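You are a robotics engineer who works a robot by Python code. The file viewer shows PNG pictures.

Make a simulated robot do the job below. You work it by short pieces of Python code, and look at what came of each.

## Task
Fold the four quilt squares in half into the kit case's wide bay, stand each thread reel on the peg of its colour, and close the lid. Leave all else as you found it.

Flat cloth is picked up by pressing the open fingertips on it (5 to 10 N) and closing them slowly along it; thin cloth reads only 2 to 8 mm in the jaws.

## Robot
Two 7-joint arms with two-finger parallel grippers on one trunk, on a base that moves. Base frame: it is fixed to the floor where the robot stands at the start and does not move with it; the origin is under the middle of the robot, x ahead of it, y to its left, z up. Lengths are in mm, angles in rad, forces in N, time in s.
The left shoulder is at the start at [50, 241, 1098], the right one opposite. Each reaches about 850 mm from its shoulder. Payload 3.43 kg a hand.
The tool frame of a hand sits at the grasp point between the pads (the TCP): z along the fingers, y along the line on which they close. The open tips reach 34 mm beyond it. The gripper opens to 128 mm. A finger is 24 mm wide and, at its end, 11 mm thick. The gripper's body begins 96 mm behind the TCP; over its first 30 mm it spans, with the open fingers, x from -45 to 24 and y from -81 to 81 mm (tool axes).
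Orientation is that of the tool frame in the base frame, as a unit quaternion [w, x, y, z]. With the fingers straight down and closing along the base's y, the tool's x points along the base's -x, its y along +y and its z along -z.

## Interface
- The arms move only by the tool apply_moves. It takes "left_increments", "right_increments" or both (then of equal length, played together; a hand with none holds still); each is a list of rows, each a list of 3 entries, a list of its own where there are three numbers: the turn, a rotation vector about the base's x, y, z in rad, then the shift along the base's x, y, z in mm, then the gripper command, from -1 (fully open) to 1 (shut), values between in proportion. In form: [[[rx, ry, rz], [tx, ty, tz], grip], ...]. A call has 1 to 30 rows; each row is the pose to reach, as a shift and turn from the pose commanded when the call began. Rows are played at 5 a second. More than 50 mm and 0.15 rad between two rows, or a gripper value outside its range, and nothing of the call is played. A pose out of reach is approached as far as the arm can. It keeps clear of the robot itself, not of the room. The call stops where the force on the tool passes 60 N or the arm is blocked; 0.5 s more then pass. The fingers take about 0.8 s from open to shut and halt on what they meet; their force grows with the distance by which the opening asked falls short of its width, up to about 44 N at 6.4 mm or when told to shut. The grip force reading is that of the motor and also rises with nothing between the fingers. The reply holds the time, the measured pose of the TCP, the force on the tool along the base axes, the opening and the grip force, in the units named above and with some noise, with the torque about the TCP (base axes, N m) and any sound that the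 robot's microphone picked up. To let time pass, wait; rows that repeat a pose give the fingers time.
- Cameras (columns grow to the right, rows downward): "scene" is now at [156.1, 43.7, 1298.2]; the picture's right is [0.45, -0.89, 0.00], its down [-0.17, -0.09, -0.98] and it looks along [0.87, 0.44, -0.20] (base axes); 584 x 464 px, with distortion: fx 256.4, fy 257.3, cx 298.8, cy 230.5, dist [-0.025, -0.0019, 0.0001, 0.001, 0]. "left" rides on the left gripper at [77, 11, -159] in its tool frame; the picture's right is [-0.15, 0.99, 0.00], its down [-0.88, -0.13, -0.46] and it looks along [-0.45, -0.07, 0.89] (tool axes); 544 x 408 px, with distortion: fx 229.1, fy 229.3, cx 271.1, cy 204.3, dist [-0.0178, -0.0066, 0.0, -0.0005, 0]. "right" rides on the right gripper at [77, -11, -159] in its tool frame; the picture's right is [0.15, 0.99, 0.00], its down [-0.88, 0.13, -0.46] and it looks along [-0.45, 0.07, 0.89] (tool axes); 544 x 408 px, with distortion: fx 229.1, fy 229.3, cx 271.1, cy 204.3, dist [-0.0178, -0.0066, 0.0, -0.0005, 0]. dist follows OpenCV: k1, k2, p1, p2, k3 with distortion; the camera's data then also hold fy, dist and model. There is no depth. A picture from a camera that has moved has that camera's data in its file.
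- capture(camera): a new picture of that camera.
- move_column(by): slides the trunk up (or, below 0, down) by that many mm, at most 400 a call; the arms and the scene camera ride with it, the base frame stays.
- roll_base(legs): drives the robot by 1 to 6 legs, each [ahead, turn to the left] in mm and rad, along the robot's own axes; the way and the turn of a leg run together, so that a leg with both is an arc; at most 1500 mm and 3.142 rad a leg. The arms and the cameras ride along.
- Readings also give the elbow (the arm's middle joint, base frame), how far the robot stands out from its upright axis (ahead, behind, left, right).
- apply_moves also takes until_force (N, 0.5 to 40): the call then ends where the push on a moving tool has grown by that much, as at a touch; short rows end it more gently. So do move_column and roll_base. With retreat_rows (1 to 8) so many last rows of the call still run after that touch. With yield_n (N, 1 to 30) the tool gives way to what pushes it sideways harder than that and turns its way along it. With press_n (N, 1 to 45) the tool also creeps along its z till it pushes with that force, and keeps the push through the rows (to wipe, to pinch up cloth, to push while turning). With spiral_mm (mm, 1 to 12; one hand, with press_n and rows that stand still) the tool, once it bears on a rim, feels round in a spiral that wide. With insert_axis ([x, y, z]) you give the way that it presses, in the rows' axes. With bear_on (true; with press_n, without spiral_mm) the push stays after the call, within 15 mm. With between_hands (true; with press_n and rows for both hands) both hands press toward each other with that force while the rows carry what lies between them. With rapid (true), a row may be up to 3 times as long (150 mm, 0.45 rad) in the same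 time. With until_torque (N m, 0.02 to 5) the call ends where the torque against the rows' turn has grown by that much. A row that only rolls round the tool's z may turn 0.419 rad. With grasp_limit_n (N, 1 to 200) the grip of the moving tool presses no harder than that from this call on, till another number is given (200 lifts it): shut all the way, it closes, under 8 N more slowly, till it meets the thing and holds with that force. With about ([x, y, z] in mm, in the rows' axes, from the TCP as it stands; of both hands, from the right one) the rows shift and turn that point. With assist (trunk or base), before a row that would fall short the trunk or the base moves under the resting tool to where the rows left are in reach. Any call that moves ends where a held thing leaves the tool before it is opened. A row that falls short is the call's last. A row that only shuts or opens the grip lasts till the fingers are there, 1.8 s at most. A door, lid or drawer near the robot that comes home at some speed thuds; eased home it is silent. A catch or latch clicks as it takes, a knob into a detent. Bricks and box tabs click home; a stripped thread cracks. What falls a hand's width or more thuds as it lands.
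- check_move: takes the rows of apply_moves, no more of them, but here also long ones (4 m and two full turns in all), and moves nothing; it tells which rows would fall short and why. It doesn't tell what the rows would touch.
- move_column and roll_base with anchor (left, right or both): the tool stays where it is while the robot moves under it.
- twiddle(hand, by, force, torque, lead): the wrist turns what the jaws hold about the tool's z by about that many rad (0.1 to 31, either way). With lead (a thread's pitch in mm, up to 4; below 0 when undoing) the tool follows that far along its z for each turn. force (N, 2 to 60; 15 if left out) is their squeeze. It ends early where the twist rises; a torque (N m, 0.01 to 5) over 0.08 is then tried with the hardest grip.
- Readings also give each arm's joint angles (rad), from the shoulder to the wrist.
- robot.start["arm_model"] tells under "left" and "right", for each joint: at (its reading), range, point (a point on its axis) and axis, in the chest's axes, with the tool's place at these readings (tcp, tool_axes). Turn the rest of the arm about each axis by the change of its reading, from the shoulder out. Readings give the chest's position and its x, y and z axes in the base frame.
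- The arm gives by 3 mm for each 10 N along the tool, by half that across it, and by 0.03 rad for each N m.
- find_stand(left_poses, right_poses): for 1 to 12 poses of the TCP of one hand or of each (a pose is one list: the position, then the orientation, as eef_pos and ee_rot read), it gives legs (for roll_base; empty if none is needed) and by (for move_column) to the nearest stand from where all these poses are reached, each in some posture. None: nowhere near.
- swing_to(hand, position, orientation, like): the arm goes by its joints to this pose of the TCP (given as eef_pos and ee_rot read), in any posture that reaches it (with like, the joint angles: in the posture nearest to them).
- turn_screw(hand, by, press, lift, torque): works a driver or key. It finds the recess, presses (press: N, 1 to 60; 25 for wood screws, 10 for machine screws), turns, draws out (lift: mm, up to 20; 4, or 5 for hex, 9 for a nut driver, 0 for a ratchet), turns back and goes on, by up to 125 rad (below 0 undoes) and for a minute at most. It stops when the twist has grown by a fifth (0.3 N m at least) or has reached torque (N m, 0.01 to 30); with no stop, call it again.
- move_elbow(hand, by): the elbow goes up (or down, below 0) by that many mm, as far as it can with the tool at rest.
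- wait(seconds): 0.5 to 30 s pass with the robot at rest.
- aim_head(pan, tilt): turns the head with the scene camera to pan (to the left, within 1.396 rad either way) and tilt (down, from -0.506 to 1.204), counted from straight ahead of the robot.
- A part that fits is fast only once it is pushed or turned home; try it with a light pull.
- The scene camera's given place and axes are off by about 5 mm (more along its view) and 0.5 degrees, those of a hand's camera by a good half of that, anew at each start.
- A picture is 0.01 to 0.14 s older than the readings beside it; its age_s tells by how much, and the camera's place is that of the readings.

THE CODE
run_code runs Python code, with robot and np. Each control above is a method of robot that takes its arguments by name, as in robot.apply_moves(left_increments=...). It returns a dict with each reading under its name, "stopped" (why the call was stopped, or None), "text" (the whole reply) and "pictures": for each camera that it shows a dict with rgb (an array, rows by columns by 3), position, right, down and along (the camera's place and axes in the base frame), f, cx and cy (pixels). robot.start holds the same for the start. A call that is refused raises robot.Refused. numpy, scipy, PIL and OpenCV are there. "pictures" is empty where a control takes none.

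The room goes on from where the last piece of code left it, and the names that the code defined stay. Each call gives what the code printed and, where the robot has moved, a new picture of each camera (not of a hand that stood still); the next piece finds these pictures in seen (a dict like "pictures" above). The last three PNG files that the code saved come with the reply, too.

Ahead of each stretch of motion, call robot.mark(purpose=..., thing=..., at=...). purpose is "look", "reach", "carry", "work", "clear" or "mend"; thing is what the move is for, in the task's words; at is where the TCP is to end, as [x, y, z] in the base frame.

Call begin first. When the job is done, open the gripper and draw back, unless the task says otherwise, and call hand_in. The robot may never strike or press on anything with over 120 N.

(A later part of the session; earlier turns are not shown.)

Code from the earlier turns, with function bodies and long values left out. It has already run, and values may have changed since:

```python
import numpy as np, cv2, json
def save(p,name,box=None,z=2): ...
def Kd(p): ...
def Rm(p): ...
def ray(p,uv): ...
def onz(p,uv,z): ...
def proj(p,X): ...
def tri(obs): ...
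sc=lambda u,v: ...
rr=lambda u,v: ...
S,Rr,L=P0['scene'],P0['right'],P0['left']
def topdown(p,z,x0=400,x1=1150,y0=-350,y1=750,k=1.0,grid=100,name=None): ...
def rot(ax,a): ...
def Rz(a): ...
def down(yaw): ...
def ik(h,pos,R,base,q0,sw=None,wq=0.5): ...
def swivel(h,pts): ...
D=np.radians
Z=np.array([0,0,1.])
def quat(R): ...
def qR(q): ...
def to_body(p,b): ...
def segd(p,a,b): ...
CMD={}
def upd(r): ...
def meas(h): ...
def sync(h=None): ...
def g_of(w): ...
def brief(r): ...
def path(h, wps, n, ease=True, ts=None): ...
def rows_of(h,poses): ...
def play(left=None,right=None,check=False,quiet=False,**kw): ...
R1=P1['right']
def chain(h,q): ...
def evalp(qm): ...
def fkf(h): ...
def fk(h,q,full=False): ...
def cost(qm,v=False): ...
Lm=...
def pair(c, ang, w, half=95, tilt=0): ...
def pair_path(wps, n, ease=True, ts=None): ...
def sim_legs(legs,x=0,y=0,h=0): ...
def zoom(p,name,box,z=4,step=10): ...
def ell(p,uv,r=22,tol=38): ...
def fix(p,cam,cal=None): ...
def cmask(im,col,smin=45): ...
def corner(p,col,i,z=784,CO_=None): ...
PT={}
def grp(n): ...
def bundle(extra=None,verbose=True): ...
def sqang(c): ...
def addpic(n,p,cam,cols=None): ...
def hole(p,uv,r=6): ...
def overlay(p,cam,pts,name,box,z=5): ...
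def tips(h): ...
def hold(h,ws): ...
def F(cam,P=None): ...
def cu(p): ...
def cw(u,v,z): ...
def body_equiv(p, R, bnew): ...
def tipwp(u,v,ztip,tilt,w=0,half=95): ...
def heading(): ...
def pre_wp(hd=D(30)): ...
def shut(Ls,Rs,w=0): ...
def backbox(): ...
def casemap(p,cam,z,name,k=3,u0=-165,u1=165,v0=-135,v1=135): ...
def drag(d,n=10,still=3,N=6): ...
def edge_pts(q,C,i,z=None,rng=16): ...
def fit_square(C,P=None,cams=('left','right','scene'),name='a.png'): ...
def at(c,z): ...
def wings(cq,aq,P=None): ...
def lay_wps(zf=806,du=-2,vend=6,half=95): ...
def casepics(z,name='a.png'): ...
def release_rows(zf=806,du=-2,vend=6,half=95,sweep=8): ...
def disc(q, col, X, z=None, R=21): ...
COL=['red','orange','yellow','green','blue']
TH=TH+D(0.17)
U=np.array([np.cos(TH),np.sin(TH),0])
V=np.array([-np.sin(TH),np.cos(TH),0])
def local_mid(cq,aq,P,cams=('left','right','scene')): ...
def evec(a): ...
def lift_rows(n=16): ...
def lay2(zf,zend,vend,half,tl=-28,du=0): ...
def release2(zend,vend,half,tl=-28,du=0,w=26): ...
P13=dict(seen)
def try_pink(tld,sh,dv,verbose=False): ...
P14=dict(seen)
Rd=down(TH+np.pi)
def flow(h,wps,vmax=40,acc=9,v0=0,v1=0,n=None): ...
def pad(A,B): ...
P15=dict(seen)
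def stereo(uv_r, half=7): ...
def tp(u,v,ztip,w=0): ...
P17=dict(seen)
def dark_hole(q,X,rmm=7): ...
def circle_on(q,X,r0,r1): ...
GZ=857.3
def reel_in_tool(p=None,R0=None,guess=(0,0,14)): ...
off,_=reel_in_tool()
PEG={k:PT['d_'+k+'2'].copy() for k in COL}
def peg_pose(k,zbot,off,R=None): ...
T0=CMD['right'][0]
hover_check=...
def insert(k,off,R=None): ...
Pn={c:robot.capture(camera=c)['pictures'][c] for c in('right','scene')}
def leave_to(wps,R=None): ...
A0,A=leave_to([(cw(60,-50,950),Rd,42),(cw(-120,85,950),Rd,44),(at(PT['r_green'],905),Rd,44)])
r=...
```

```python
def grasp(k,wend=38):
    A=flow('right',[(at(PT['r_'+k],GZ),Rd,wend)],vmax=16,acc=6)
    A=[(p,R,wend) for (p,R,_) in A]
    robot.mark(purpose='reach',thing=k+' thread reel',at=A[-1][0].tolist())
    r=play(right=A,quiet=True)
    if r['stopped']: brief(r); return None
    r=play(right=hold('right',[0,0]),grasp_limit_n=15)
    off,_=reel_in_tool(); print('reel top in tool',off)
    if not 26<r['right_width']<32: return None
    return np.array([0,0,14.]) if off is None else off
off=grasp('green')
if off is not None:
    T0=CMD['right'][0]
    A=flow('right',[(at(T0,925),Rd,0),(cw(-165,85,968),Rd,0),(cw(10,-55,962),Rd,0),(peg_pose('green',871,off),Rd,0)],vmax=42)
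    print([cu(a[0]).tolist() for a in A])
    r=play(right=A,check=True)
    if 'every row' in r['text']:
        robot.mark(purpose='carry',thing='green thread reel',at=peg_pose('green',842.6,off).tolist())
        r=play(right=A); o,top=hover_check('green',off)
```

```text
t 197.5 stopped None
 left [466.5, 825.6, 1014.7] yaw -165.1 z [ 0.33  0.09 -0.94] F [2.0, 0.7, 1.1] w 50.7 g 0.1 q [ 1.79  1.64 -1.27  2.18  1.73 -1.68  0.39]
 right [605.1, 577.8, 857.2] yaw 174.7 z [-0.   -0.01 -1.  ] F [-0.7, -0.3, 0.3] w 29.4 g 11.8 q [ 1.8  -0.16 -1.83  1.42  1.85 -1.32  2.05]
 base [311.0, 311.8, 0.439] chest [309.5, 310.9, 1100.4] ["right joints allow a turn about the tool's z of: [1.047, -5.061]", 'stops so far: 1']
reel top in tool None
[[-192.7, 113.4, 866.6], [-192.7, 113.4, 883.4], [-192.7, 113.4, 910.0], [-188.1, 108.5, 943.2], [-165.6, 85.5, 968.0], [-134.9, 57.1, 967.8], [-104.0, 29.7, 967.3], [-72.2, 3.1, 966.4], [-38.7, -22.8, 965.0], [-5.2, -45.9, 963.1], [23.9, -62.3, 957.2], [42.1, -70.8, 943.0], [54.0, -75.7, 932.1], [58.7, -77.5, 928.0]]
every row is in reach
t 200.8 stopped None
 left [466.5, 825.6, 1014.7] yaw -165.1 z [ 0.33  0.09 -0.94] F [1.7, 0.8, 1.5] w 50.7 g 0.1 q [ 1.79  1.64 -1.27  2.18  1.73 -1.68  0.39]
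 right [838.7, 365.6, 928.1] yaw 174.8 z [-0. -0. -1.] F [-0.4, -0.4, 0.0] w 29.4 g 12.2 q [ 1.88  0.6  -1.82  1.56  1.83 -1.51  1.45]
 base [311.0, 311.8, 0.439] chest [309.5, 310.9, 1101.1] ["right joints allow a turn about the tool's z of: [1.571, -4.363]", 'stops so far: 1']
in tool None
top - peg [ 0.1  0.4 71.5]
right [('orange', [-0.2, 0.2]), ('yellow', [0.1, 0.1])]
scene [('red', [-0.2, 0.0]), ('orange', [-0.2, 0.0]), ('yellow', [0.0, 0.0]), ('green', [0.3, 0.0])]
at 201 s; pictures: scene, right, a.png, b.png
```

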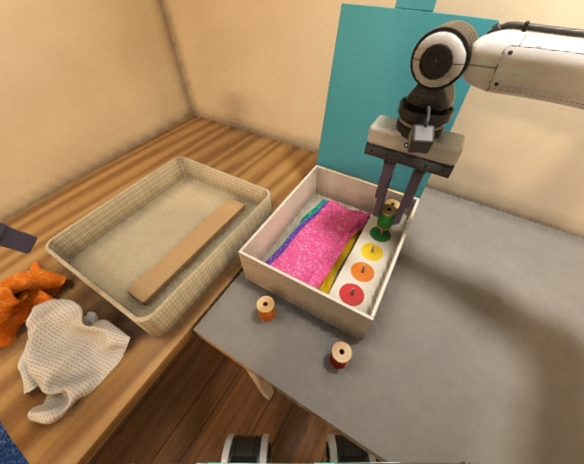

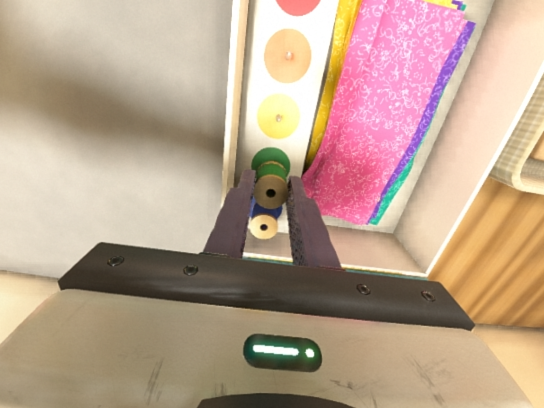

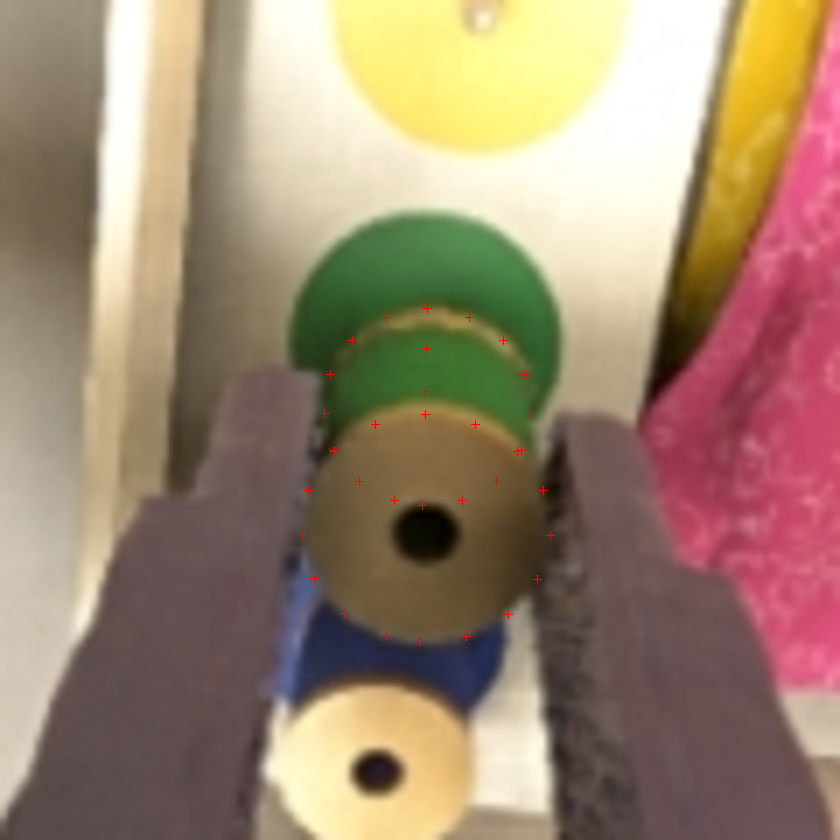

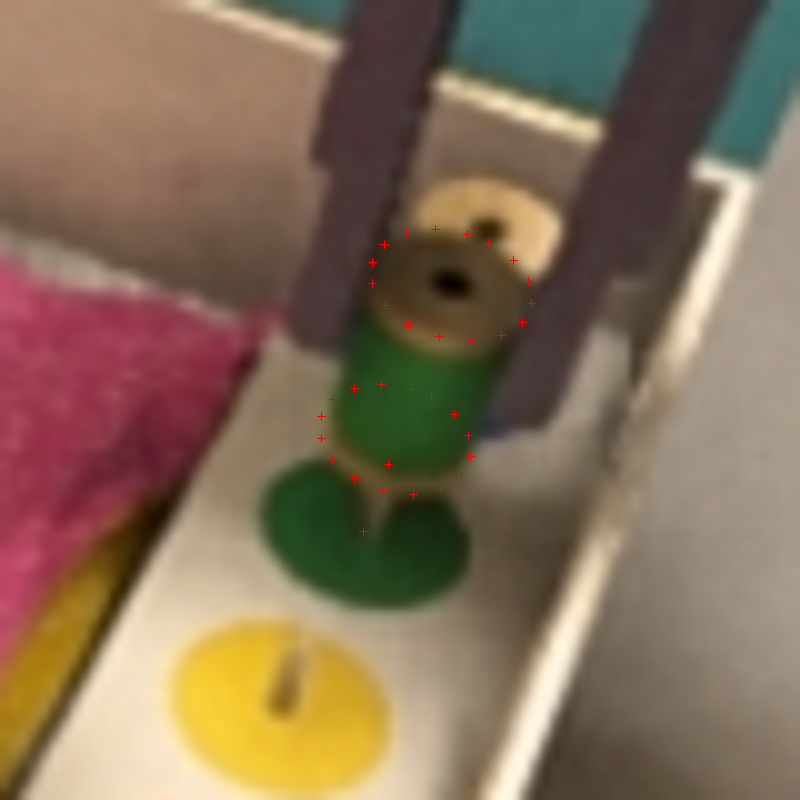

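```python
r=insert('green',off)
Rq=F('right',P14); Lq=F('left',P14); Sq=F('scene',P14)
zr=zoom(P14['right'],'a.png',(400,100,544,290),6); zs=zoom(P14['scene'],'b.png',(300,0,480,200),5); zl=zoom(P14['left'],'c.png',(430,130,544,300),6)
for q in(Rq,Lq,Sq): print(dark_hole(q,PT['r_yellow']))
```

```text
t 202.4 stopped None
 left [466.5, 825.6, 1014.8] yaw -165.1 z [ 0.33  0.09 -0.94] F [1.7, 0.8, 1.5] w 50.7 g 0.1 q [ 1.79  1.64 -1.27  2.18  1.73 -1.68  0.39]
 right [838.6, 365.5, 899.2] yaw 174.8 z [-0. -0. -1.] F [-1.7, -0.4, 1.1] w 29.4 g 12.3 q [ 1.83  0.6  -1.84  1.57  1.78 -1.46  1.46]
 base [311.0, 311.8, 0.439] chest [309.5, 310.8, 1101.1] ["right joints allow a turn about the tool's z of: [1.571, -4.363]", 'stops so far: 1']
reel bottom z 842.2000279992441
(array([1026.29, -208.34,  843.32]), np.float64(3.7820696067608397))
(array([1029.41, -211.  ,  843.32]), np.float64(3.9442864611020294))
None
at 202 s; pictures: scene, right, a.png, b.png, c.png
```

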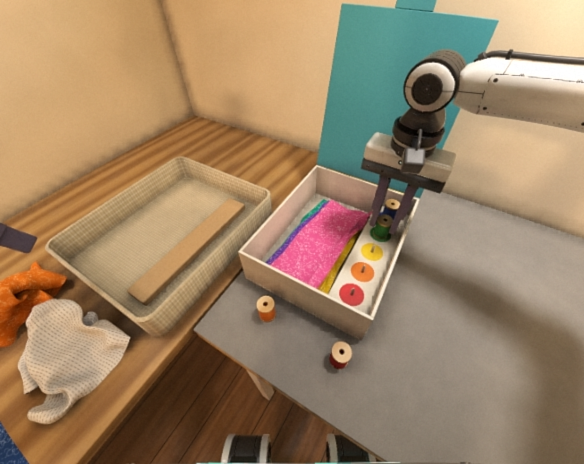

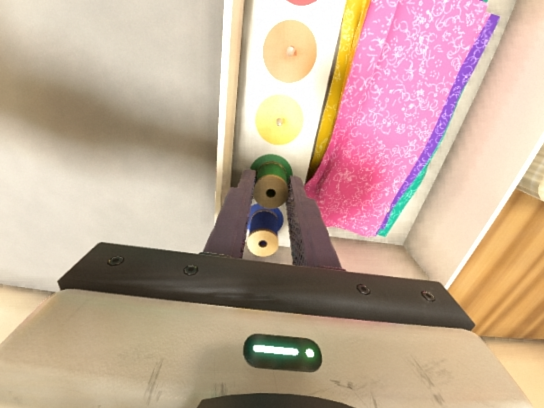

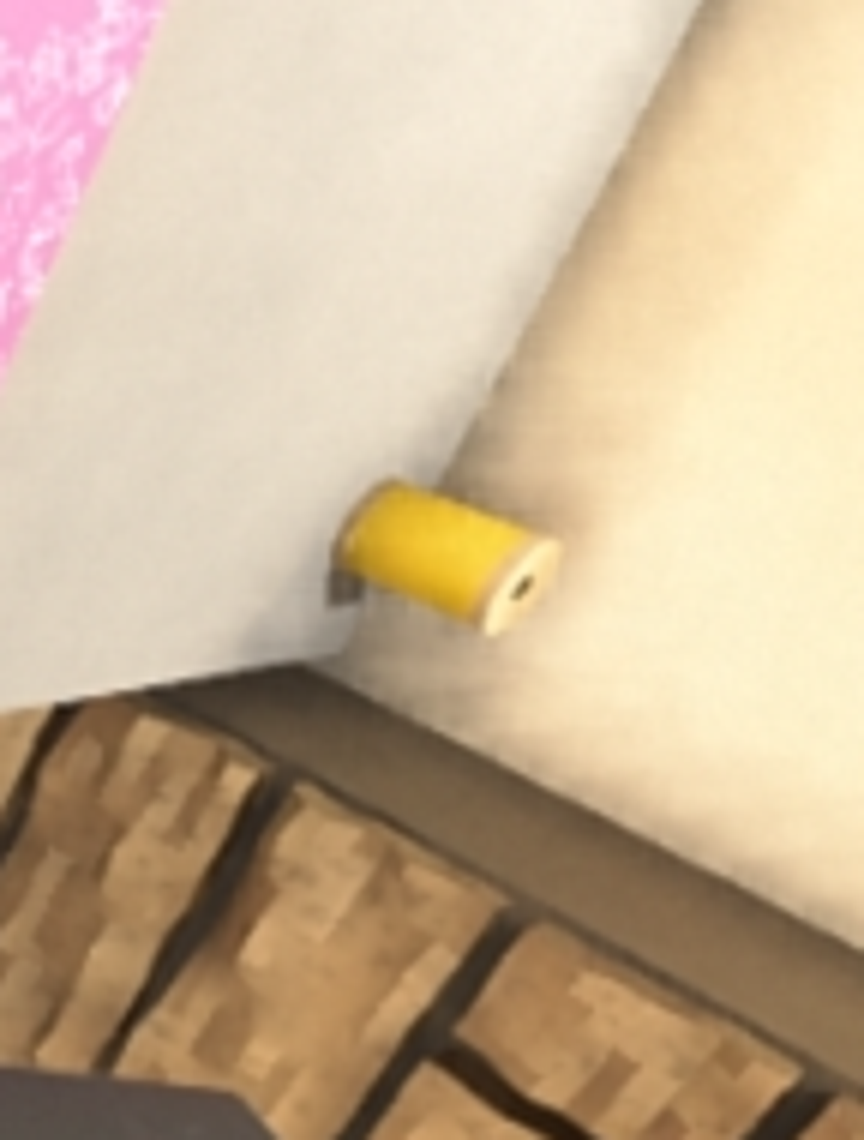

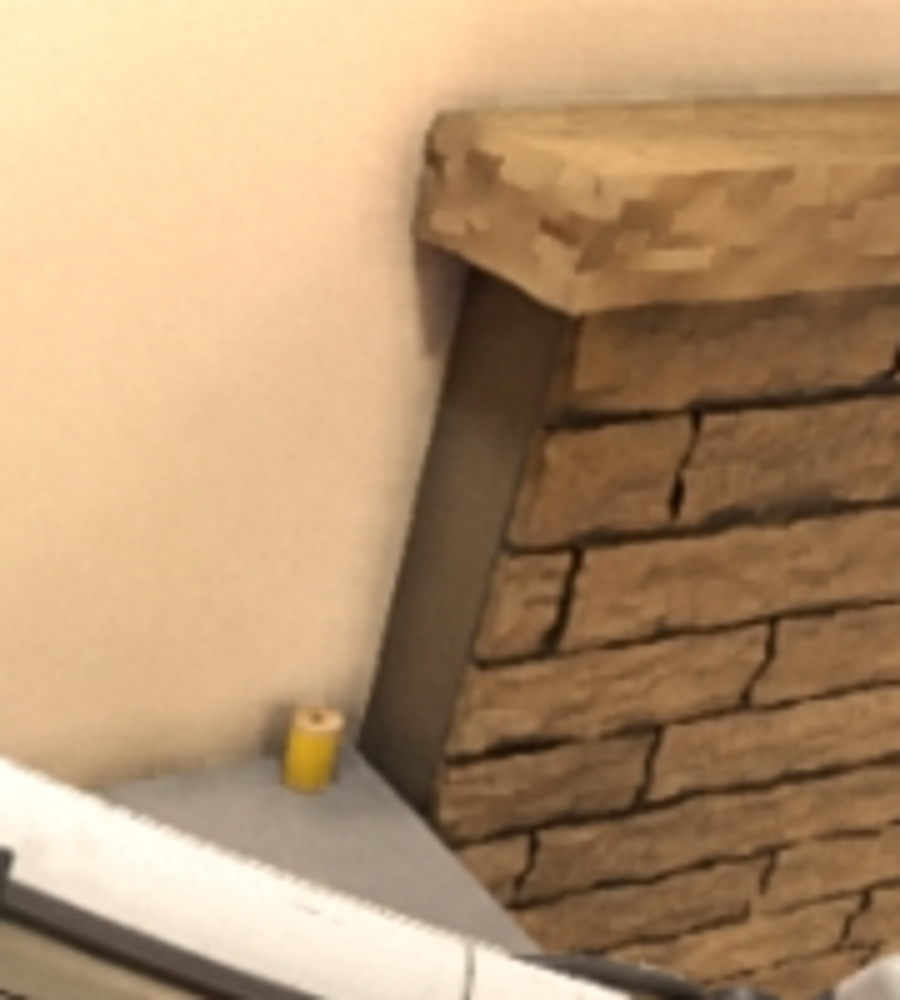

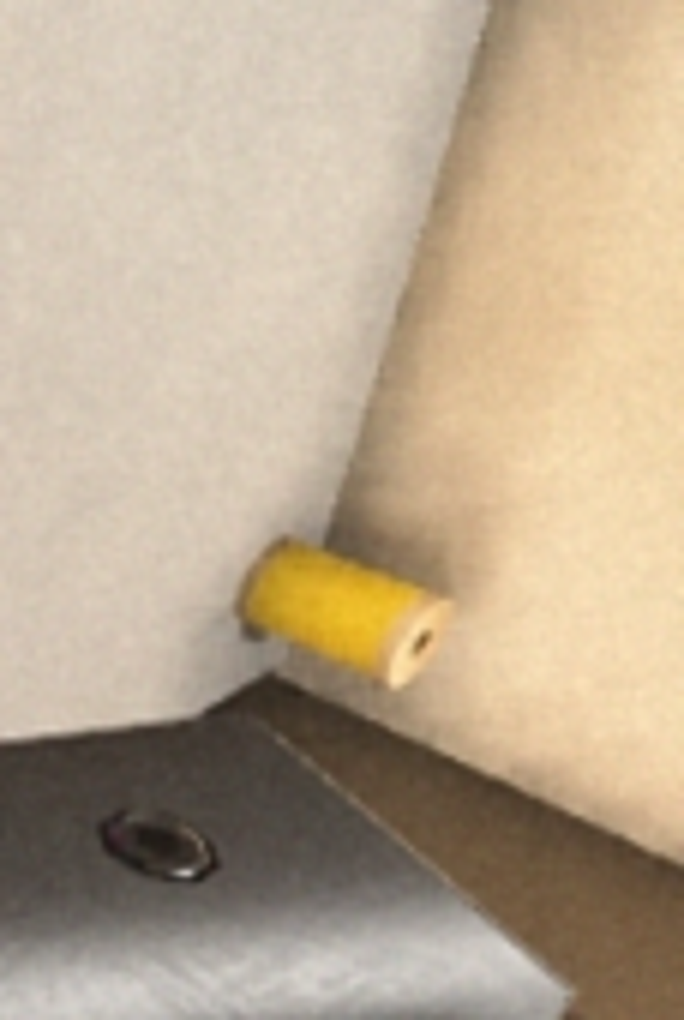

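```python
print('table far edge',[cu(onz(Rq,zr(*uv),800.5)) for uv in((700,0),(440,487),(343,650))])
Y,e_=tri([(Rq,zr(523,586)),(Lq,zl(421,641)),(Sq,zs(318,717)),(fix(S,'scene'),sc(1067,483)),(fix(R1,'right'),(512,314))]); print('yellow',Y,cu(Y),e_)
Sf=fix(S,'scene'); Lmf=fix(Lm,'left')
for n,ob in dict(m_front_low=[(Sq,zs(570,313)),(Sf,sc(1163,286))],m_back_top=[(Sq,zs(440,112)),(Sf,sc(1142,197)),(Lmf,(733/2,203/2))],m_back_low=[(Sq,zs(414,238)),(Sf,sc(1132,243))],br_front_top=[(Sq,zs(572,318)),(Sf,sc(1205,292))],br_back_top=[(Sq,zs(468,268)),(Sf,sc(1176,290))]).items():
    X,e_=tri(ob); print(n,cu(X),e_)
def lean(deg,yaw=None):
    yaw=TH if yaw is None else yaw; f_=np.array([np.cos(yaw),np.sin(yaw),0]); return rot(np.cross(f_,Z),D(deg))@down(yaw+np.pi)
for deg in(20,25,30):
    Ry=lean(deg); g=at(Y,833.3)-21*Ry[:,2]
    r=robot.check_move(right_increments=rows_of('right',[(CMD['right'][0]+[0,0,60],Rd,40),(g-60*Ry[:,2],Ry,50),(g,Ry,50),(g+[-10,0,40],Ry,50),(cw(-10,-120,965),Ry,0),(cw(-3,-77,897),Ry,0)])); print(deg,Ry[:,2],r['text'][:200])
```

```text
table far edge [array([ 326.5, -479.3,  800.5]), array([ 330.4, -621.6,  800.5]), array([ 327.8, -680. ,  800.5])]
yellow [1022.6 -207.   844.2] [ 292.6 -631.2  844.2] [[-0.2, 0.2], [-1.0, 0.3], [-0.2, 0.4], [0.2, -0.8], [0.4, -0.2]]
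m_front_low [ 194.7 -650.1 1083.7] [[-0.1, 0.3], [0.0, -0.2]]
m_back_top [ 339.7 -658.  1127.1] [[-1.9, 1.4], [0.4, -0.5], [0.7, 0.8]]
m_back_low [ 326.5 -653.2 1082.5] [[0.0, -0.3], [-0.0, 0.2]]
br_front_top [ 238.7 -688.2 1069.2] [[0.1, -0.6], [-0.1, 0.5]]
br_back_top [ 325.8 -690.3 1055.4] [[-0.4, 5.2], [0.4, -4.0]]
20 [ 0.34 -0.03 -0.94] every row is in reach
25 [ 0.42 -0.04 -0.91] every row is in reach
30 [ 0.5  -0.04 -0.87] every row is in reach
at 202 s; pictures: scene
```

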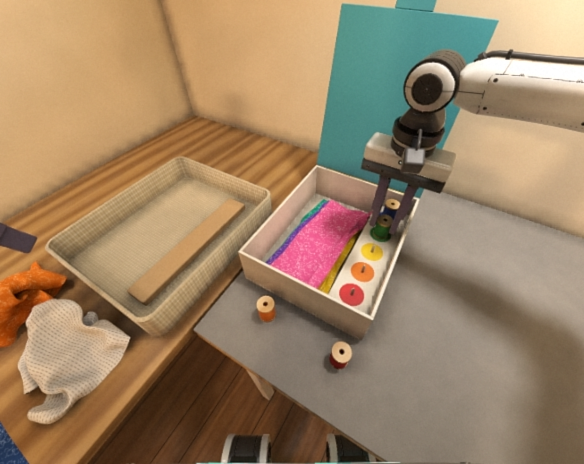

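```python
Y=np.array([1023.3,-207.3,843.3]); Ry=lean(38,TH-D(20)); gy=at(Y,833.3)-21*Ry[:,2]
A0,A=leave_to([(cw(45,-140,960),lean(6),42),(cw(150,-470,925),lean(30,TH-D(15)),48),(gy-55*Ry[:,2],Ry,48)])
r=play(right=A0+A,check=True); print(len(A),[cu(a[0]).round().tolist() for a in A])
if 'every row' in r['text']:
    robot.mark(purpose='clear',thing='green thread reel',at=(CMD['right'][0]+[0,0,30]).tolist())
    r=play(right=A0,quiet=True)
    robot.mark(purpose='reach',thing='yellow thread reel',at=gy.tolist())
    r=play(right=A)
    Ph=robot.capture(camera='right')['pictures']['right']; q=fix(Ph,'right'); print(dark_hole(q,Y),Y)
    an=np.arange(0,6.28,.4); ring=np.c_[15*np.cos(an),15*np.sin(an),0*an]; u,v=proj(q,Y-[0,0,20])[0].astype(int)
    overlay(Ph,'right',np.r_[Y+ring,Y-[0,0,43]+ring,[Y]],'a.png',(u-60,v-60,u+60,v+60),7)
```

```text
every row is in reach
20 [[59.0, -78.0, 908.0], [59.0, -78.0, 924.0], [55.0, -89.0, 944.0], [47.0, -118.0, 956.0], [47.0, -155.0, 960.0], [53.0, -194.0, 958.0], [62.0, -234.0, 956.0], [73.0, -272.0, 952.0], [86.0, -310.0, 948.0], [99.0, -347.0, 943.0], [113.0, -383.0, 938.0], [128.0, -420.0, 932.0], [144.0, -456.0, 927.0], [161.0, -492.0, 922.0], [181.0, -526.0, 915.0], [203.0, -558.0, 908.0], [221.0, -581.0, 902.0], [236.0, -600.0, 897.0], [245.0, -611.0, 894.0], [249.0, -615.0, 893.0]]
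t 207.7 stopped None
 left [466.5, 825.6, 1014.8] yaw -165.1 z [ 0.33  0.09 -0.94] F [1.9, 1.1, 0.7] w 50.7 g 0.0 q [ 1.79  1.64 -1.28  2.18  1.73 -1.68  0.39]
 right [981.0, -187.2, 893.0] yaw 154.9 z [ 0.56 -0.26 -0.79] F [0.1, -0.2, 1.0] w 48.4 g 0.1 q [ 2.07  1.78 -2.03  1.57  1.02 -1.1   0.79]
 base [311.0, 311.8, 0.439] chest [309.6, 310.8, 1101.4] ["right joints allow a turn about the tool's z of: [2.269, -3.84]", 'stops so far: 1']
(array([1024.59, -207.2 ,  843.3 ]), np.float64(3.626317301749511)) [1023.3 -207.3  843.3]
at 208 s; pictures: scene, right, a.png
```

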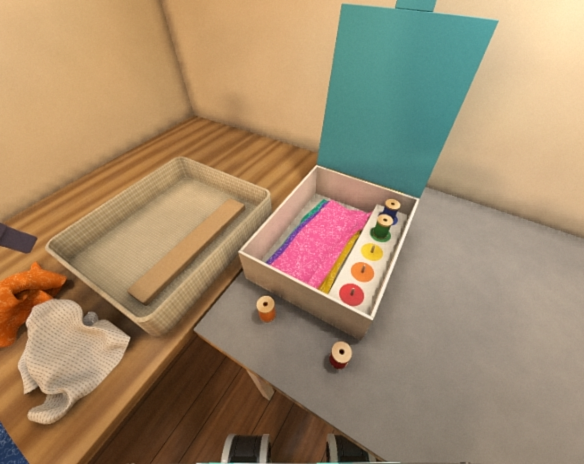

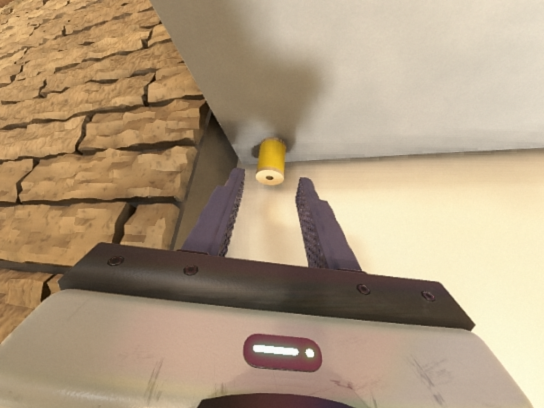

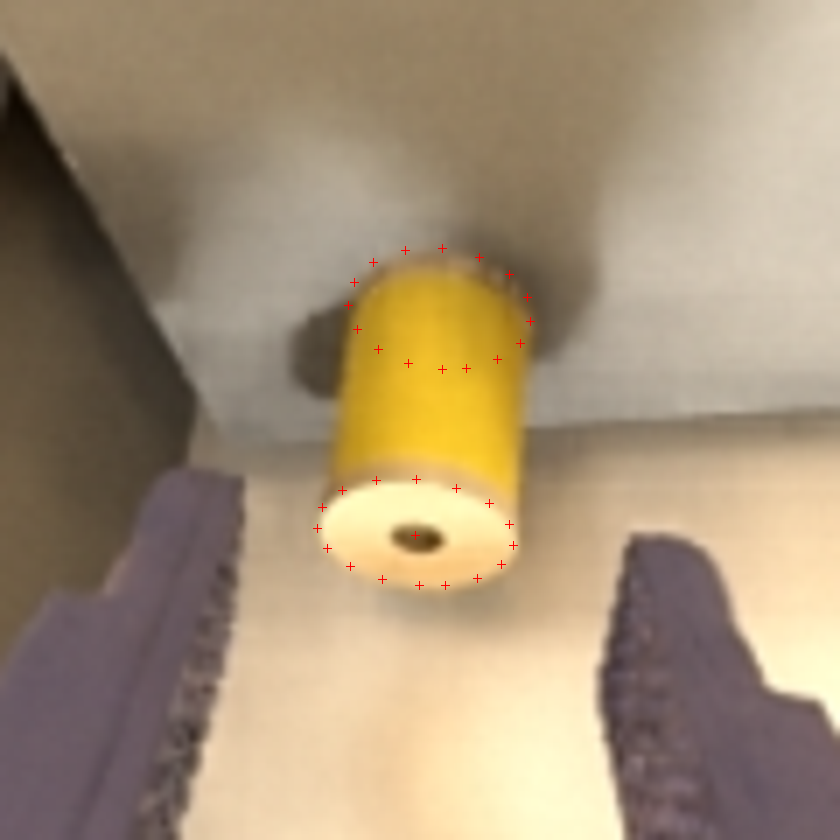

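```python
def xy_ray(q,uv):
    o,v=ray(q,uv); return o[:2],v[:2]
o1,v1=xy_ray(q,(190,175)); o2,v2=xy_ray(Rq,(400+500/6,100+905/6)); t=np.linalg.solve(np.stack([v1,-v2],1),o2-o1); E=cu([*(o1+t[0]*v1),900]); print('breast edge',E)
Y=np.array([1024.6,-207.3,843.3]); gy=at(Y,833.3)-21*Ry[:,2]
body=[cu(gy+Ry@[x,y,z]) for x in(-26,24) for y in(-83,83) for z in(-96,-150)]; print(body)
print('tips',[cu(gy+Ry@[x,y,34]) for x in(-12,12) for y in(-31,31)])
if max(b[0] for b in body if b[1]<E[1]+12)<E[0]-8:
    A=[(p,R,40) for p,R,_ in flow('right',[(gy,Ry,40)],vmax=14,acc=6)]
    robot.mark(purpose='reach',thing='yellow thread reel',at=gy.tolist())
    r=play(right=A)
    if not r['stopped']:
        r=play(right=hold('right',[0,0]),grasp_limit_n=15)
        T,R=meas('right'); offy0=R.T@(Y-T); print(offy0); o,q=reel_in_tool(guess=offy0); print(o)
        top=T+R@offy0; u,v=proj(q,top-[0,0,20])[0].astype(int)
        Ph=robot.capture(camera='right')['pictures']['right']; overlay(Ph,'right',np.r_[top+ring,top-[0,0,43]+ring,[top]],'a.png',(u-60,v-60,u+60,v+60),7)
```

```text
breast edge [ 258.9 -701.5  900. ]
[array([ 217.8, -691.6,  941.5]), array([ 186.5, -680.3,  984.1]), array([ 274.6, -535.7,  941.5]), array([ 243.3, -524.3,  984.1]), array([ 180.8, -678.2,  910.7]), array([ 149.5, -666.8,  953.3]), array([ 237.5, -522.2,  910.7]), array([ 206.3, -510.8,  953.3])]
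tips [array([ 300.4, -666.4,  830.4]), array([ 321.6, -608.1,  830.4]), array([ 282.6, -659.9,  815.7]), array([ 303.8, -601.6,  815.7])]
t 209.7 stopped None
 left [466.5, 825.6, 1014.7] yaw -165.1 z [ 0.33  0.09 -0.94] F [1.7, 1.1, 0.7] w 50.7 g 0.1 q [ 1.79  1.64 -1.28  2.18  1.73 -1.68  0.39]
 right [1013.1, -201.8, 850.0] yaw 155.2 z [ 0.56 -0.27 -0.79] F [1.7, -0.5, -0.1] w 39.3 g 0.0 q [ 1.99  1.65 -2.16  1.37  1.1  -0.88  0.81]
 base [311.0, 311.8, 0.439] chest [309.5, 310.9, 1101.4] ["right joints allow a turn about the tool's z of: [2.094, -3.84]", 'stops so far: 1']
t 211.1 stopped None
 left [466.5, 825.6, 1014.8] yaw -165.1 z [ 0.33  0.09 -0.94] F [1.8, 1.1, 0.7] w 50.7 g 0.0 q [ 1.79  1.64 -1.28  2.18  1.73 -1.68  0.39]
 right [1012.9, -202.2, 849.9] yaw 155.0 z [ 0.56 -0.26 -0.79] F [1.2, -0.1, 0.2] w 29.1 g 12.3 q [ 1.99  1.64 -2.16  1.36  1.11 -0.88  0.8 ]
 base [311.0, 311.8, 0.439] chest [309.5, 310.9, 1101.4] ["right joints allow a turn about the tool's z of: [2.094, -3.84]", 'stops so far: 1']
[-6.05  0.32 13.03]
[-5.98  0.76 12.98]
at 211 s; pictures: scene, right, a.png
```

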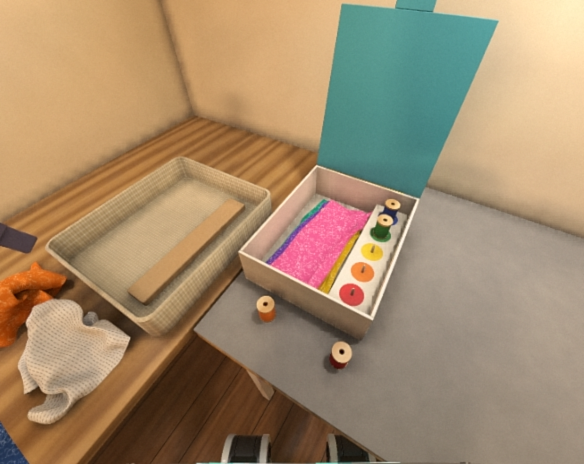

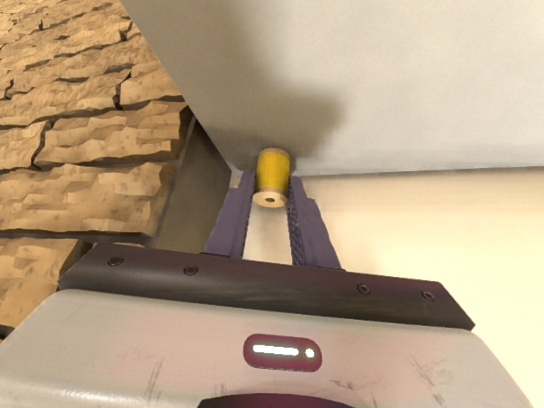

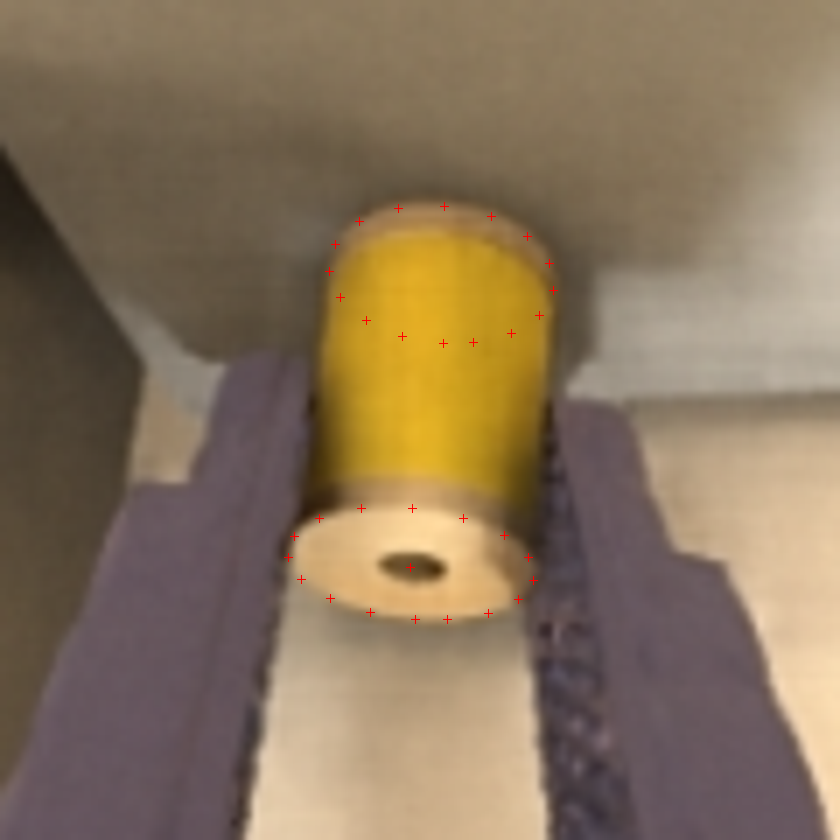

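```python
offy=np.array([-6.0,0.4,13.0]); Ry2=lean(38)
A=flow('right',[(gy-45*Ry[:,2],Ry,0),(cw(130,-440,940),lean(38,TH-D(12)),0),(cw(0,-160,962),Ry2,0),(peg_pose('yellow',905,offy,Ry2)+[0,0,0],Ry2,0),(peg_pose('yellow',871,offy,Ry2),Ry2,0)],vmax=42)
print(len(A),[cu(a[0]+a[1]@offy-[0,0,43]).round().tolist() for a in A]); r=play(right=A,check=True)
if 'every row' in r['text']:
    robot.mark(purpose='carry',thing='yellow thread reel',at=peg_pose('yellow',842.6,offy,Ry2).tolist())
    r=play(right=A); o,top=hover_check('yellow',offy)
```

```text
21 [[290.0, -630.0, 808.0], [280.0, -627.0, 822.0], [264.0, -618.0, 839.0], [240.0, -597.0, 854.0], [217.0, -567.0, 866.0], [195.0, -533.0, 875.0], [173.0, -497.0, 882.0], [154.0, -462.0, 888.0], [133.0, -426.0, 893.0], [111.0, -390.0, 897.0], [90.0, -354.0, 901.0], [69.0, -318.0, 905.0], [50.0, -281.0, 908.0], [34.0, -244.0, 910.0], [21.0, -205.0, 912.0], [13.0, -163.0, 912.0], [10.0, -124.0, 912.0], [7.0, -90.0, 909.0], [6.0, -78.0, 893.0], [6.0, -78.0, 878.0], [6.0, -78.0, 871.0]]
right hand would fall short: row 12, 13, 14, 15 (row 12: joint 4 at its end (1 is at the shoulder); short by 11.0 mm and 0.017 rad; another posture of the arm reaches the last pose; with assist the robot looks for a place from which the rows are in reach)
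at 211 s; pictures: scene
```

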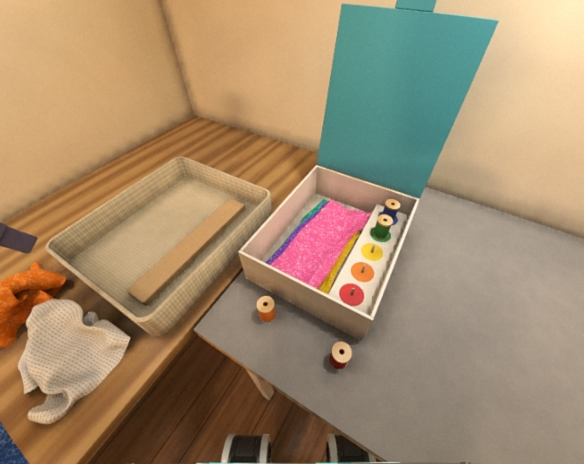

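```python
A=flow('right',[(gy-45*Ry[:,2],Ry,0),(cw(185,-420,935),lean(38,TH-D(14)),0),(cw(110,-240,958),lean(38,TH-D(5)),0),(cw(15,-115,962),Ry2,0),(peg_pose('yellow',900,offy,Ry2),Ry2,0),(peg_pose('yellow',871,offy,Ry2),Ry2,0)],vmax=42)
print(len(A),[cu(a[0]+a[1]@offy-[0,0,43]).round().tolist() for a in A]); r=play(right=A,check=True)
if 'every row' in r['text']:
    robot.mark(purpose='carry',thing='yellow thread reel',at=peg_pose('yellow',842.6,offy,Ry2).tolist())
    r=play(right=A); o,top=hover_check('yellow',offy)
```

```text
21 [[289.0, -630.0, 808.0], [280.0, -628.0, 821.0], [265.0, -618.0, 839.0], [250.0, -592.0, 854.0], [237.0, -556.0, 864.0], [226.0, -517.0, 871.0], [215.0, -477.0, 877.0], [203.0, -439.0, 883.0], [189.0, -400.0, 889.0], [175.0, -362.0, 895.0], [160.0, -323.0, 901.0], [145.0, -286.0, 905.0], [127.0, -249.0, 908.0], [105.0, -213.0, 910.0], [80.0, -181.0, 911.0], [53.0, -149.0, 912.0], [30.0, -118.0, 912.0], [13.0, -90.0, 908.0], [6.0, -78.0, 893.0], [6.0, -78.0, 878.0], [6.0, -78.0, 871.0]]
every row is in reach
t 215.8 stopped None
 left [466.6, 825.6, 1014.7] yaw -165.1 z [ 0.33  0.09 -0.94] F [1.6, 0.7, 0.9] w 50.7 g 0.1 q [ 1.79  1.64 -1.27  2.18  1.73 -1.68  0.39]
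 right [773.0, 370.8, 920.5] yaw 174.8 z [ 0.61 -0.05 -0.79] F [-0.2, 0.3, 0.1] w 29.1 g 11.5 q [ 1.9   0.45 -1.87  2.17  1.21 -1.68  2.23]
 base [311.0, 311.8, 0.439] chest [309.6, 310.8, 1100.7] ["right joints allow a turn about the tool's z of: [0.873, -5.236]", 'stops so far: 1']
in tool [-6.01  0.21 13.01]
top - peg [-0.2  0.  71.3]
right [('orange', [-0.3, 0.4]), ('yellow', [-0.4, 0.5])]
scene [('orange', [-0.5, 0.4])]
at 216 s; pictures: scene, right, a.png, b.png
```

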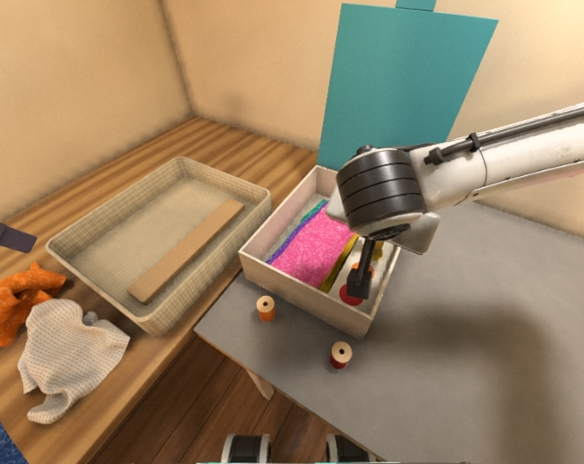

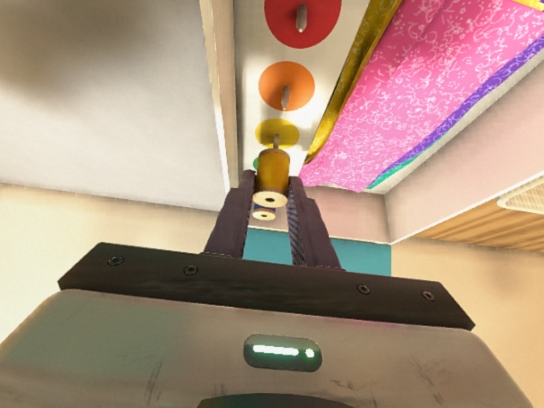

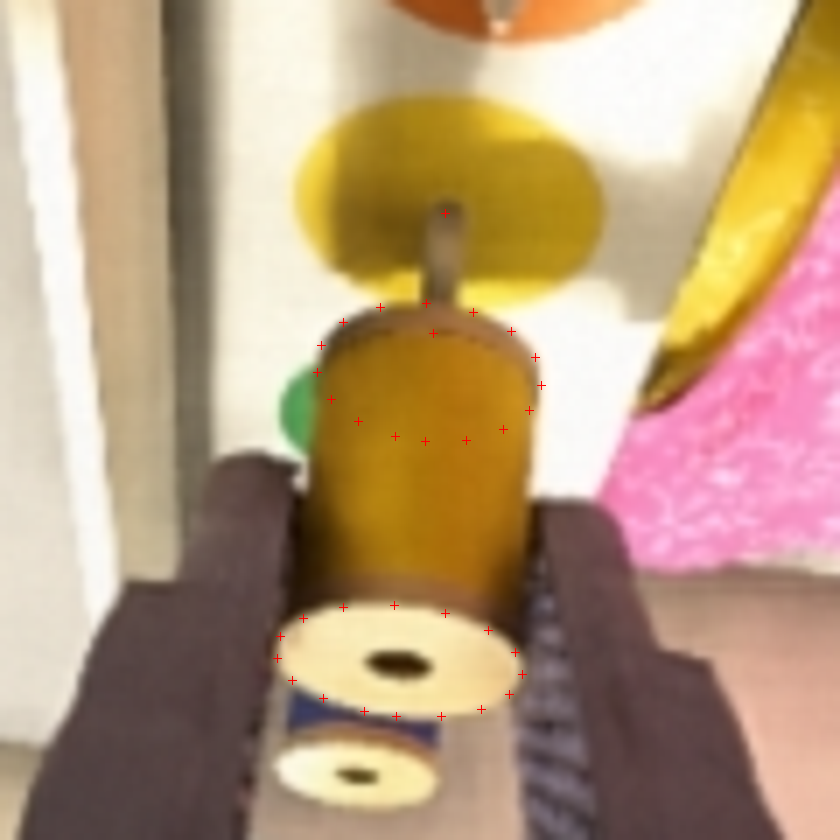

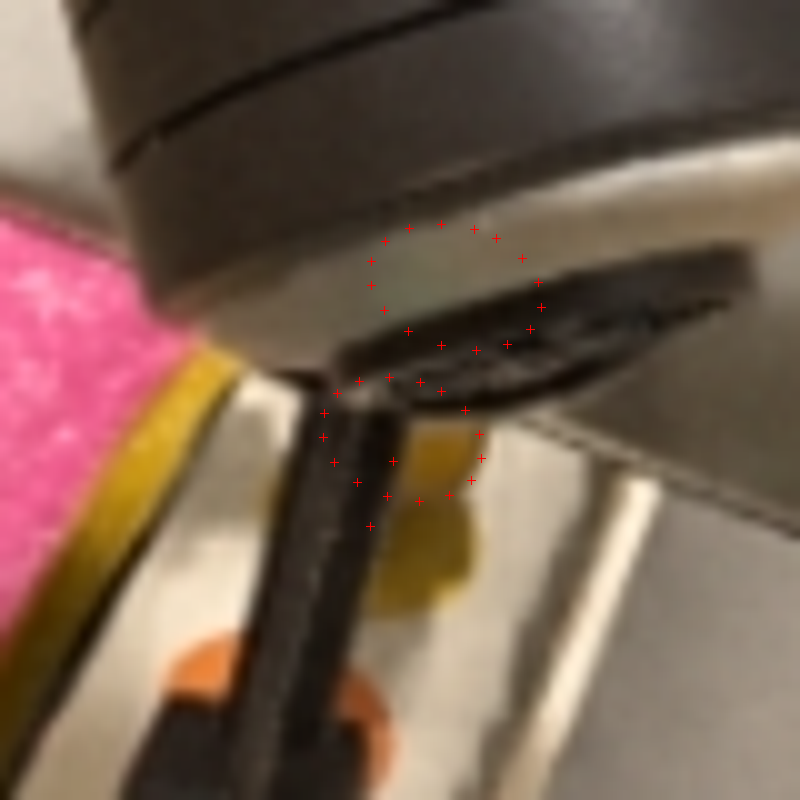

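```python
for k in('yellow','orange','red'): PEG[k]=PEG[k]-0.3*U+0.3*V
offy=np.array([-6.0,0.25,13.0])
r=insert('yellow',offy,Ry2)
Ph=robot.capture(camera='right')['pictures']['right']; T,R=meas('right'); top=T+R@offy; u,v=proj(fix(Ph,'right'),top-[0,0,20])[0].astype(int)
overlay(Ph,'right',np.r_[top+ring,top-[0,0,43]+ring,[top],PEG['yellow']+ring*21.6/15],'a.png',(u-60,v-60,u+60,v+60),7)
```

```text
t 217.3 stopped None
 left [466.5, 825.6, 1014.8] yaw -165.1 z [ 0.33  0.09 -0.94] F [1.6, 0.8, 0.9] w 50.7 g 0.1 q [ 1.79  1.64 -1.27  2.18  1.73 -1.68  0.39]
 right [773.0, 371.6, 891.8] yaw 174.8 z [ 0.61 -0.05 -0.79] F [1.5, 0.0, 1.3] w 29.1 g 11.9 q [ 1.84  0.43 -1.92  2.16  1.13 -1.66  2.27]
 base [311.0, 311.8, 0.439] chest [309.5, 310.8, 1100.7] ["right joints allow a turn about the tool's z of: [0.873, -5.411]", 'stops so far: 1']
reel bottom z 842.215911868054
at 217 s; pictures: scene, right, a.png
```

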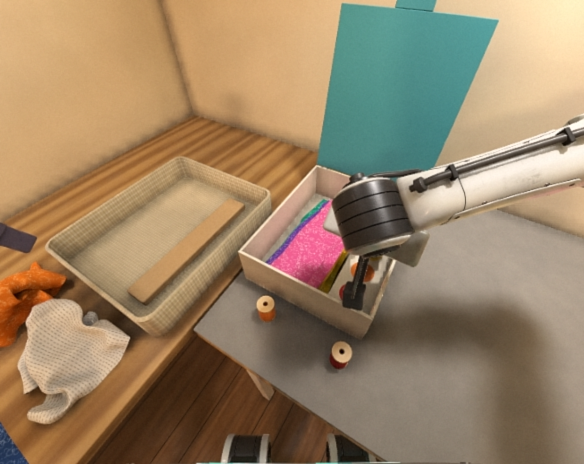

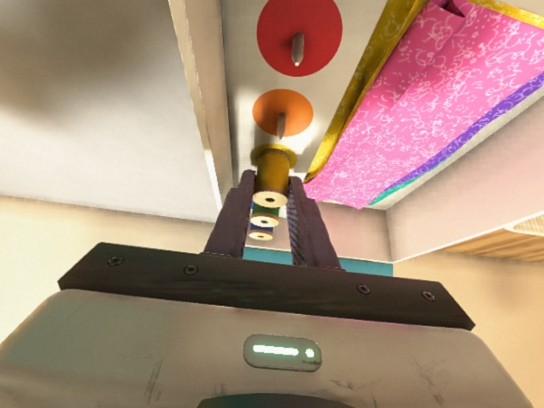

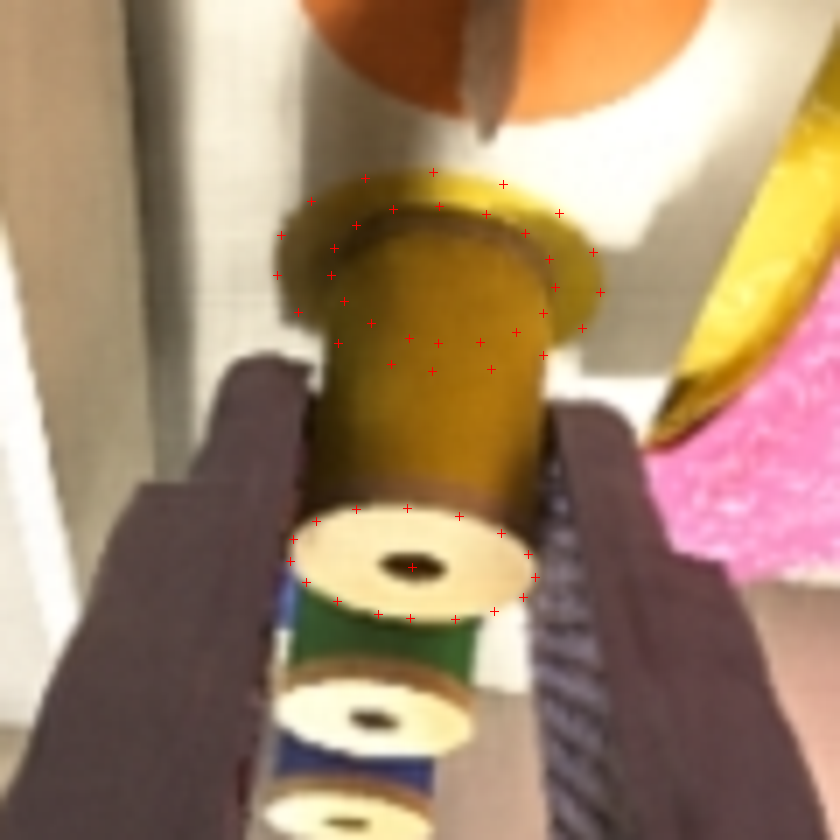

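```python
A0,A=leave_to([(cw(-45,-50,950),lean(24),42),(cw(-140,20,950),lean(6),44),(at(PT['r_orange'],905),Rd,44)],Ry2)
A0=[(p,R,37) for p,R,w in A0]
r=play(right=A0+A,check=True); print(len(A),[cu(a[0]+34*a[1][:,2]).round().tolist() for a in A])
if 'every row' in r['text']:
    robot.mark(purpose='clear',thing='yellow thread reel',at=(CMD['right'][0]+[0,0,30]).tolist())
    r=play(right=A0,quiet=True)
    robot.mark(purpose='reach',thing='orange thread reel',at=at(PT['r_orange'],GZ).tolist())
    r=play(right=A)
    q=fix(robot.capture(camera='right')['pictures']['right'],'right'); o=dark_hole(q,PT['r_orange']); print(o,PT['r_orange'])
    if not r['stopped'] and o is not None and np.linalg.norm(o[0]-PT['r_orange'])<1.5:
        off=grasp('orange',40)
        if off is not None:
            T0=CMD['right'][0]
            A=flow('right',[(at(T0,925),Rd,0),(cw(-170,20,968),Rd,0),(cw(-75,-60,962),Rd,0),(peg_pose('orange',871,off),Rd,0)],vmax=42)
            r=play(right=A,check=True)
            if 'every row' in r['text']:
                robot.mark(purpose='carry',thing='orange thread reel',at=peg_pose('orange',842.6,off).tolist())
                r=play(right=A); o,top=hover_check('orange',off)
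```

```text
every row is in reach
12 [[14.0, -78.0, 872.0], [14.0, -78.0, 889.0], [7.0, -73.0, 907.0], [-10.0, -63.0, 916.0], [-34.0, -48.0, 919.0], [-66.0, -26.0, 917.0], [-101.0, -1.0, 917.0], [-136.0, 20.0, 916.0], [-162.0, 32.0, 904.0], [-177.0, 38.0, 887.0], [-186.0, 42.0, 876.0], [-190.0, 43.0, 871.0]]
t 220.9 stopped None
 left [466.6, 825.6, 1014.8] yaw -165.1 z [ 0.33  0.09 -0.94] F [2.5, 1.2, 0.8] w 50.7 g 0.0 q [ 1.8   1.64 -1.27  2.17  1.73 -1.69  0.39]
 right [601.0, 507.8, 904.8] yaw 174.7 z [ 0. -0. -1.] F [0.1, -0.4, -0.8] w 42.4 g 0.0 q [ 1.74  0.07 -1.6   1.75  1.74 -1.52  2.2 ]
 base [311.0, 311.7, 0.439] chest [309.6, 310.8, 1099.4] ["right joints allow a turn about the tool's z of: [1.222, -5.061]", 'stops so far: 1']
None [601.15 507.14 843.4 ]
at 221 s; pictures: scene, right
```

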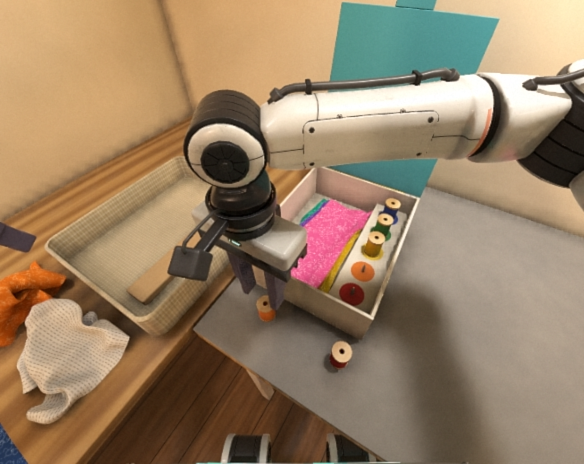

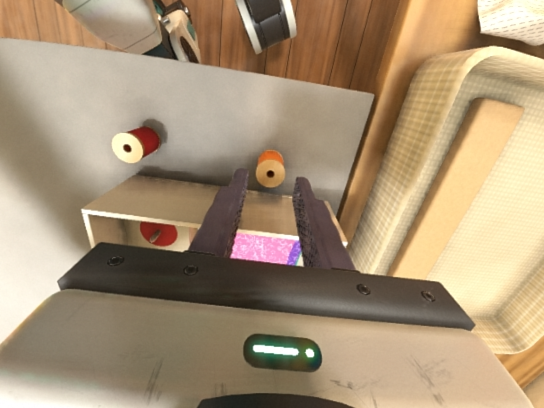

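```python
def dark_hole(q,X,rmm=6):
    c=np.array(X,float); im=q['rgb'].astype('f4').mean(2)
    for it in range(3):
        g=np.arange(-10,10.01,.25); A_,B_=np.meshgrid(g,g); uv=proj(q,c+np.c_[A_.ravel(),B_.ravel(),np.zeros(A_.size)]).astype('f4')
        v=cv2.remap(im,uv[:,:1],uv[:,1:],cv2.INTER_CUBIC).reshape(A_.shape); rr_=np.hypot(A_,B_); k=(rr_>7)&(rr_<10)
        co=np.linalg.lstsq(np.c_[A_[k],B_[k],np.ones(k.sum())],v[k],rcond=None)[0]; v=v/(co[0]*A_+co[1]*B_+co[2]); lo=v[rr_<4].min()
        if lo>.6: return None
        w=(v<(1+lo)/2)&(rr_<rmm); c=c+[A_[w].mean(),B_[w].mean(),0]
    return c,np.sqrt(w.sum()/16/np.pi)
o=dark_hole(F('right'),PT['r_orange']); print(o)
if o is not None and np.linalg.norm(o[0]-PT['r_orange'])<1.5:
    off=grasp('orange',39)
    if off is not None:
        T0=CMD['right'][0]
        A=flow('right',[(at(T0,925),Rd,0),(cw(-170,20,968),Rd,0),(cw(-75,-60,962),Rd,0),(peg_pose('orange',871,off),Rd,0)],vmax=42)
        r=play(right=A,check=True); print([cu(a[0]-[0,0,57]).round().tolist() for a in A])
        if 'every row' in r['text']:
            robot.mark(purpose='carry',thing='orange thread reel',at=peg_pose('orange',842.6,off).tolist())
            r=play(right=A); o,top=hover_check('orange',off)
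```

```text
(array([601.17, 507.26, 843.4 ]), np.float64(3.763613946086751))
t 223.7 stopped None
 left [466.5, 825.6, 1014.8] yaw -165.1 z [ 0.33  0.09 -0.94] F [2.6, 1.2, 0.9] w 50.7 g 0.0 q [ 1.8   1.64 -1.27  2.17  1.73 -1.69  0.39]
 right [601.3, 507.8, 857.1] yaw 174.7 z [ 0. -0. -1.] F [-0.2, 0.6, -0.8] w 29.1 g 12.9 q [ 1.66  0.07 -1.68  1.76  1.64 -1.46  2.21]
 base [311.0, 311.8, 0.439] chest [309.5, 310.9, 1099.4] ["right joints allow a turn about the tool's z of: [1.047, -5.061]", 'stops so far: 1']
reel top in tool [-0.03  0.26 14.  ]
every row is in reach
[[-190.0, 43.0, 809.0], [-190.0, 43.0, 827.0], [-190.0, 43.0, 853.0], [-187.0, 39.0, 887.0], [-166.0, 16.0, 911.0], [-134.0, -13.0, 910.0], [-102.0, -39.0, 908.0], [-76.0, -60.0, 905.0], [-59.0, -71.0, 890.0], [-51.0, -76.0, 877.0], [-47.0, -78.0, 871.0]]
t 226.2 stopped None
 left [466.7, 825.6, 1015.0] yaw -165.1 z [ 0.33  0.09 -0.94] F [2.8, 0.9, 0.7] w 50.7 g 0.0 q [ 1.8   1.64 -1.27  2.17  1.73 -1.68  0.39]
 right [733.3, 374.6, 927.7] yaw 174.7 z [ 0.  0. -1.] F [-0.6, 1.0, 0.8] w 29.1 g 12.5 q [ 1.73  0.62 -1.56  1.91  1.73 -1.63  1.83]
 base [311.0, 311.8, 0.439] chest [309.6, 310.8, 1100.3] ["right joints allow a turn about the tool's z of: [1.222, -4.712]", 'stops so far: 1']
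in tool [-0.22  0.31 14.  ]
top - peg [ 0.6  0.1 71.2]
right [('red', [0.4, 0.1]), ('orange', [0.2, 0.0])]
scene [('red', [0.2, -0.3]), ('orange', [0.0, -0.4])]
at 226 s; pictures: scene, right, a.png, b.png
```

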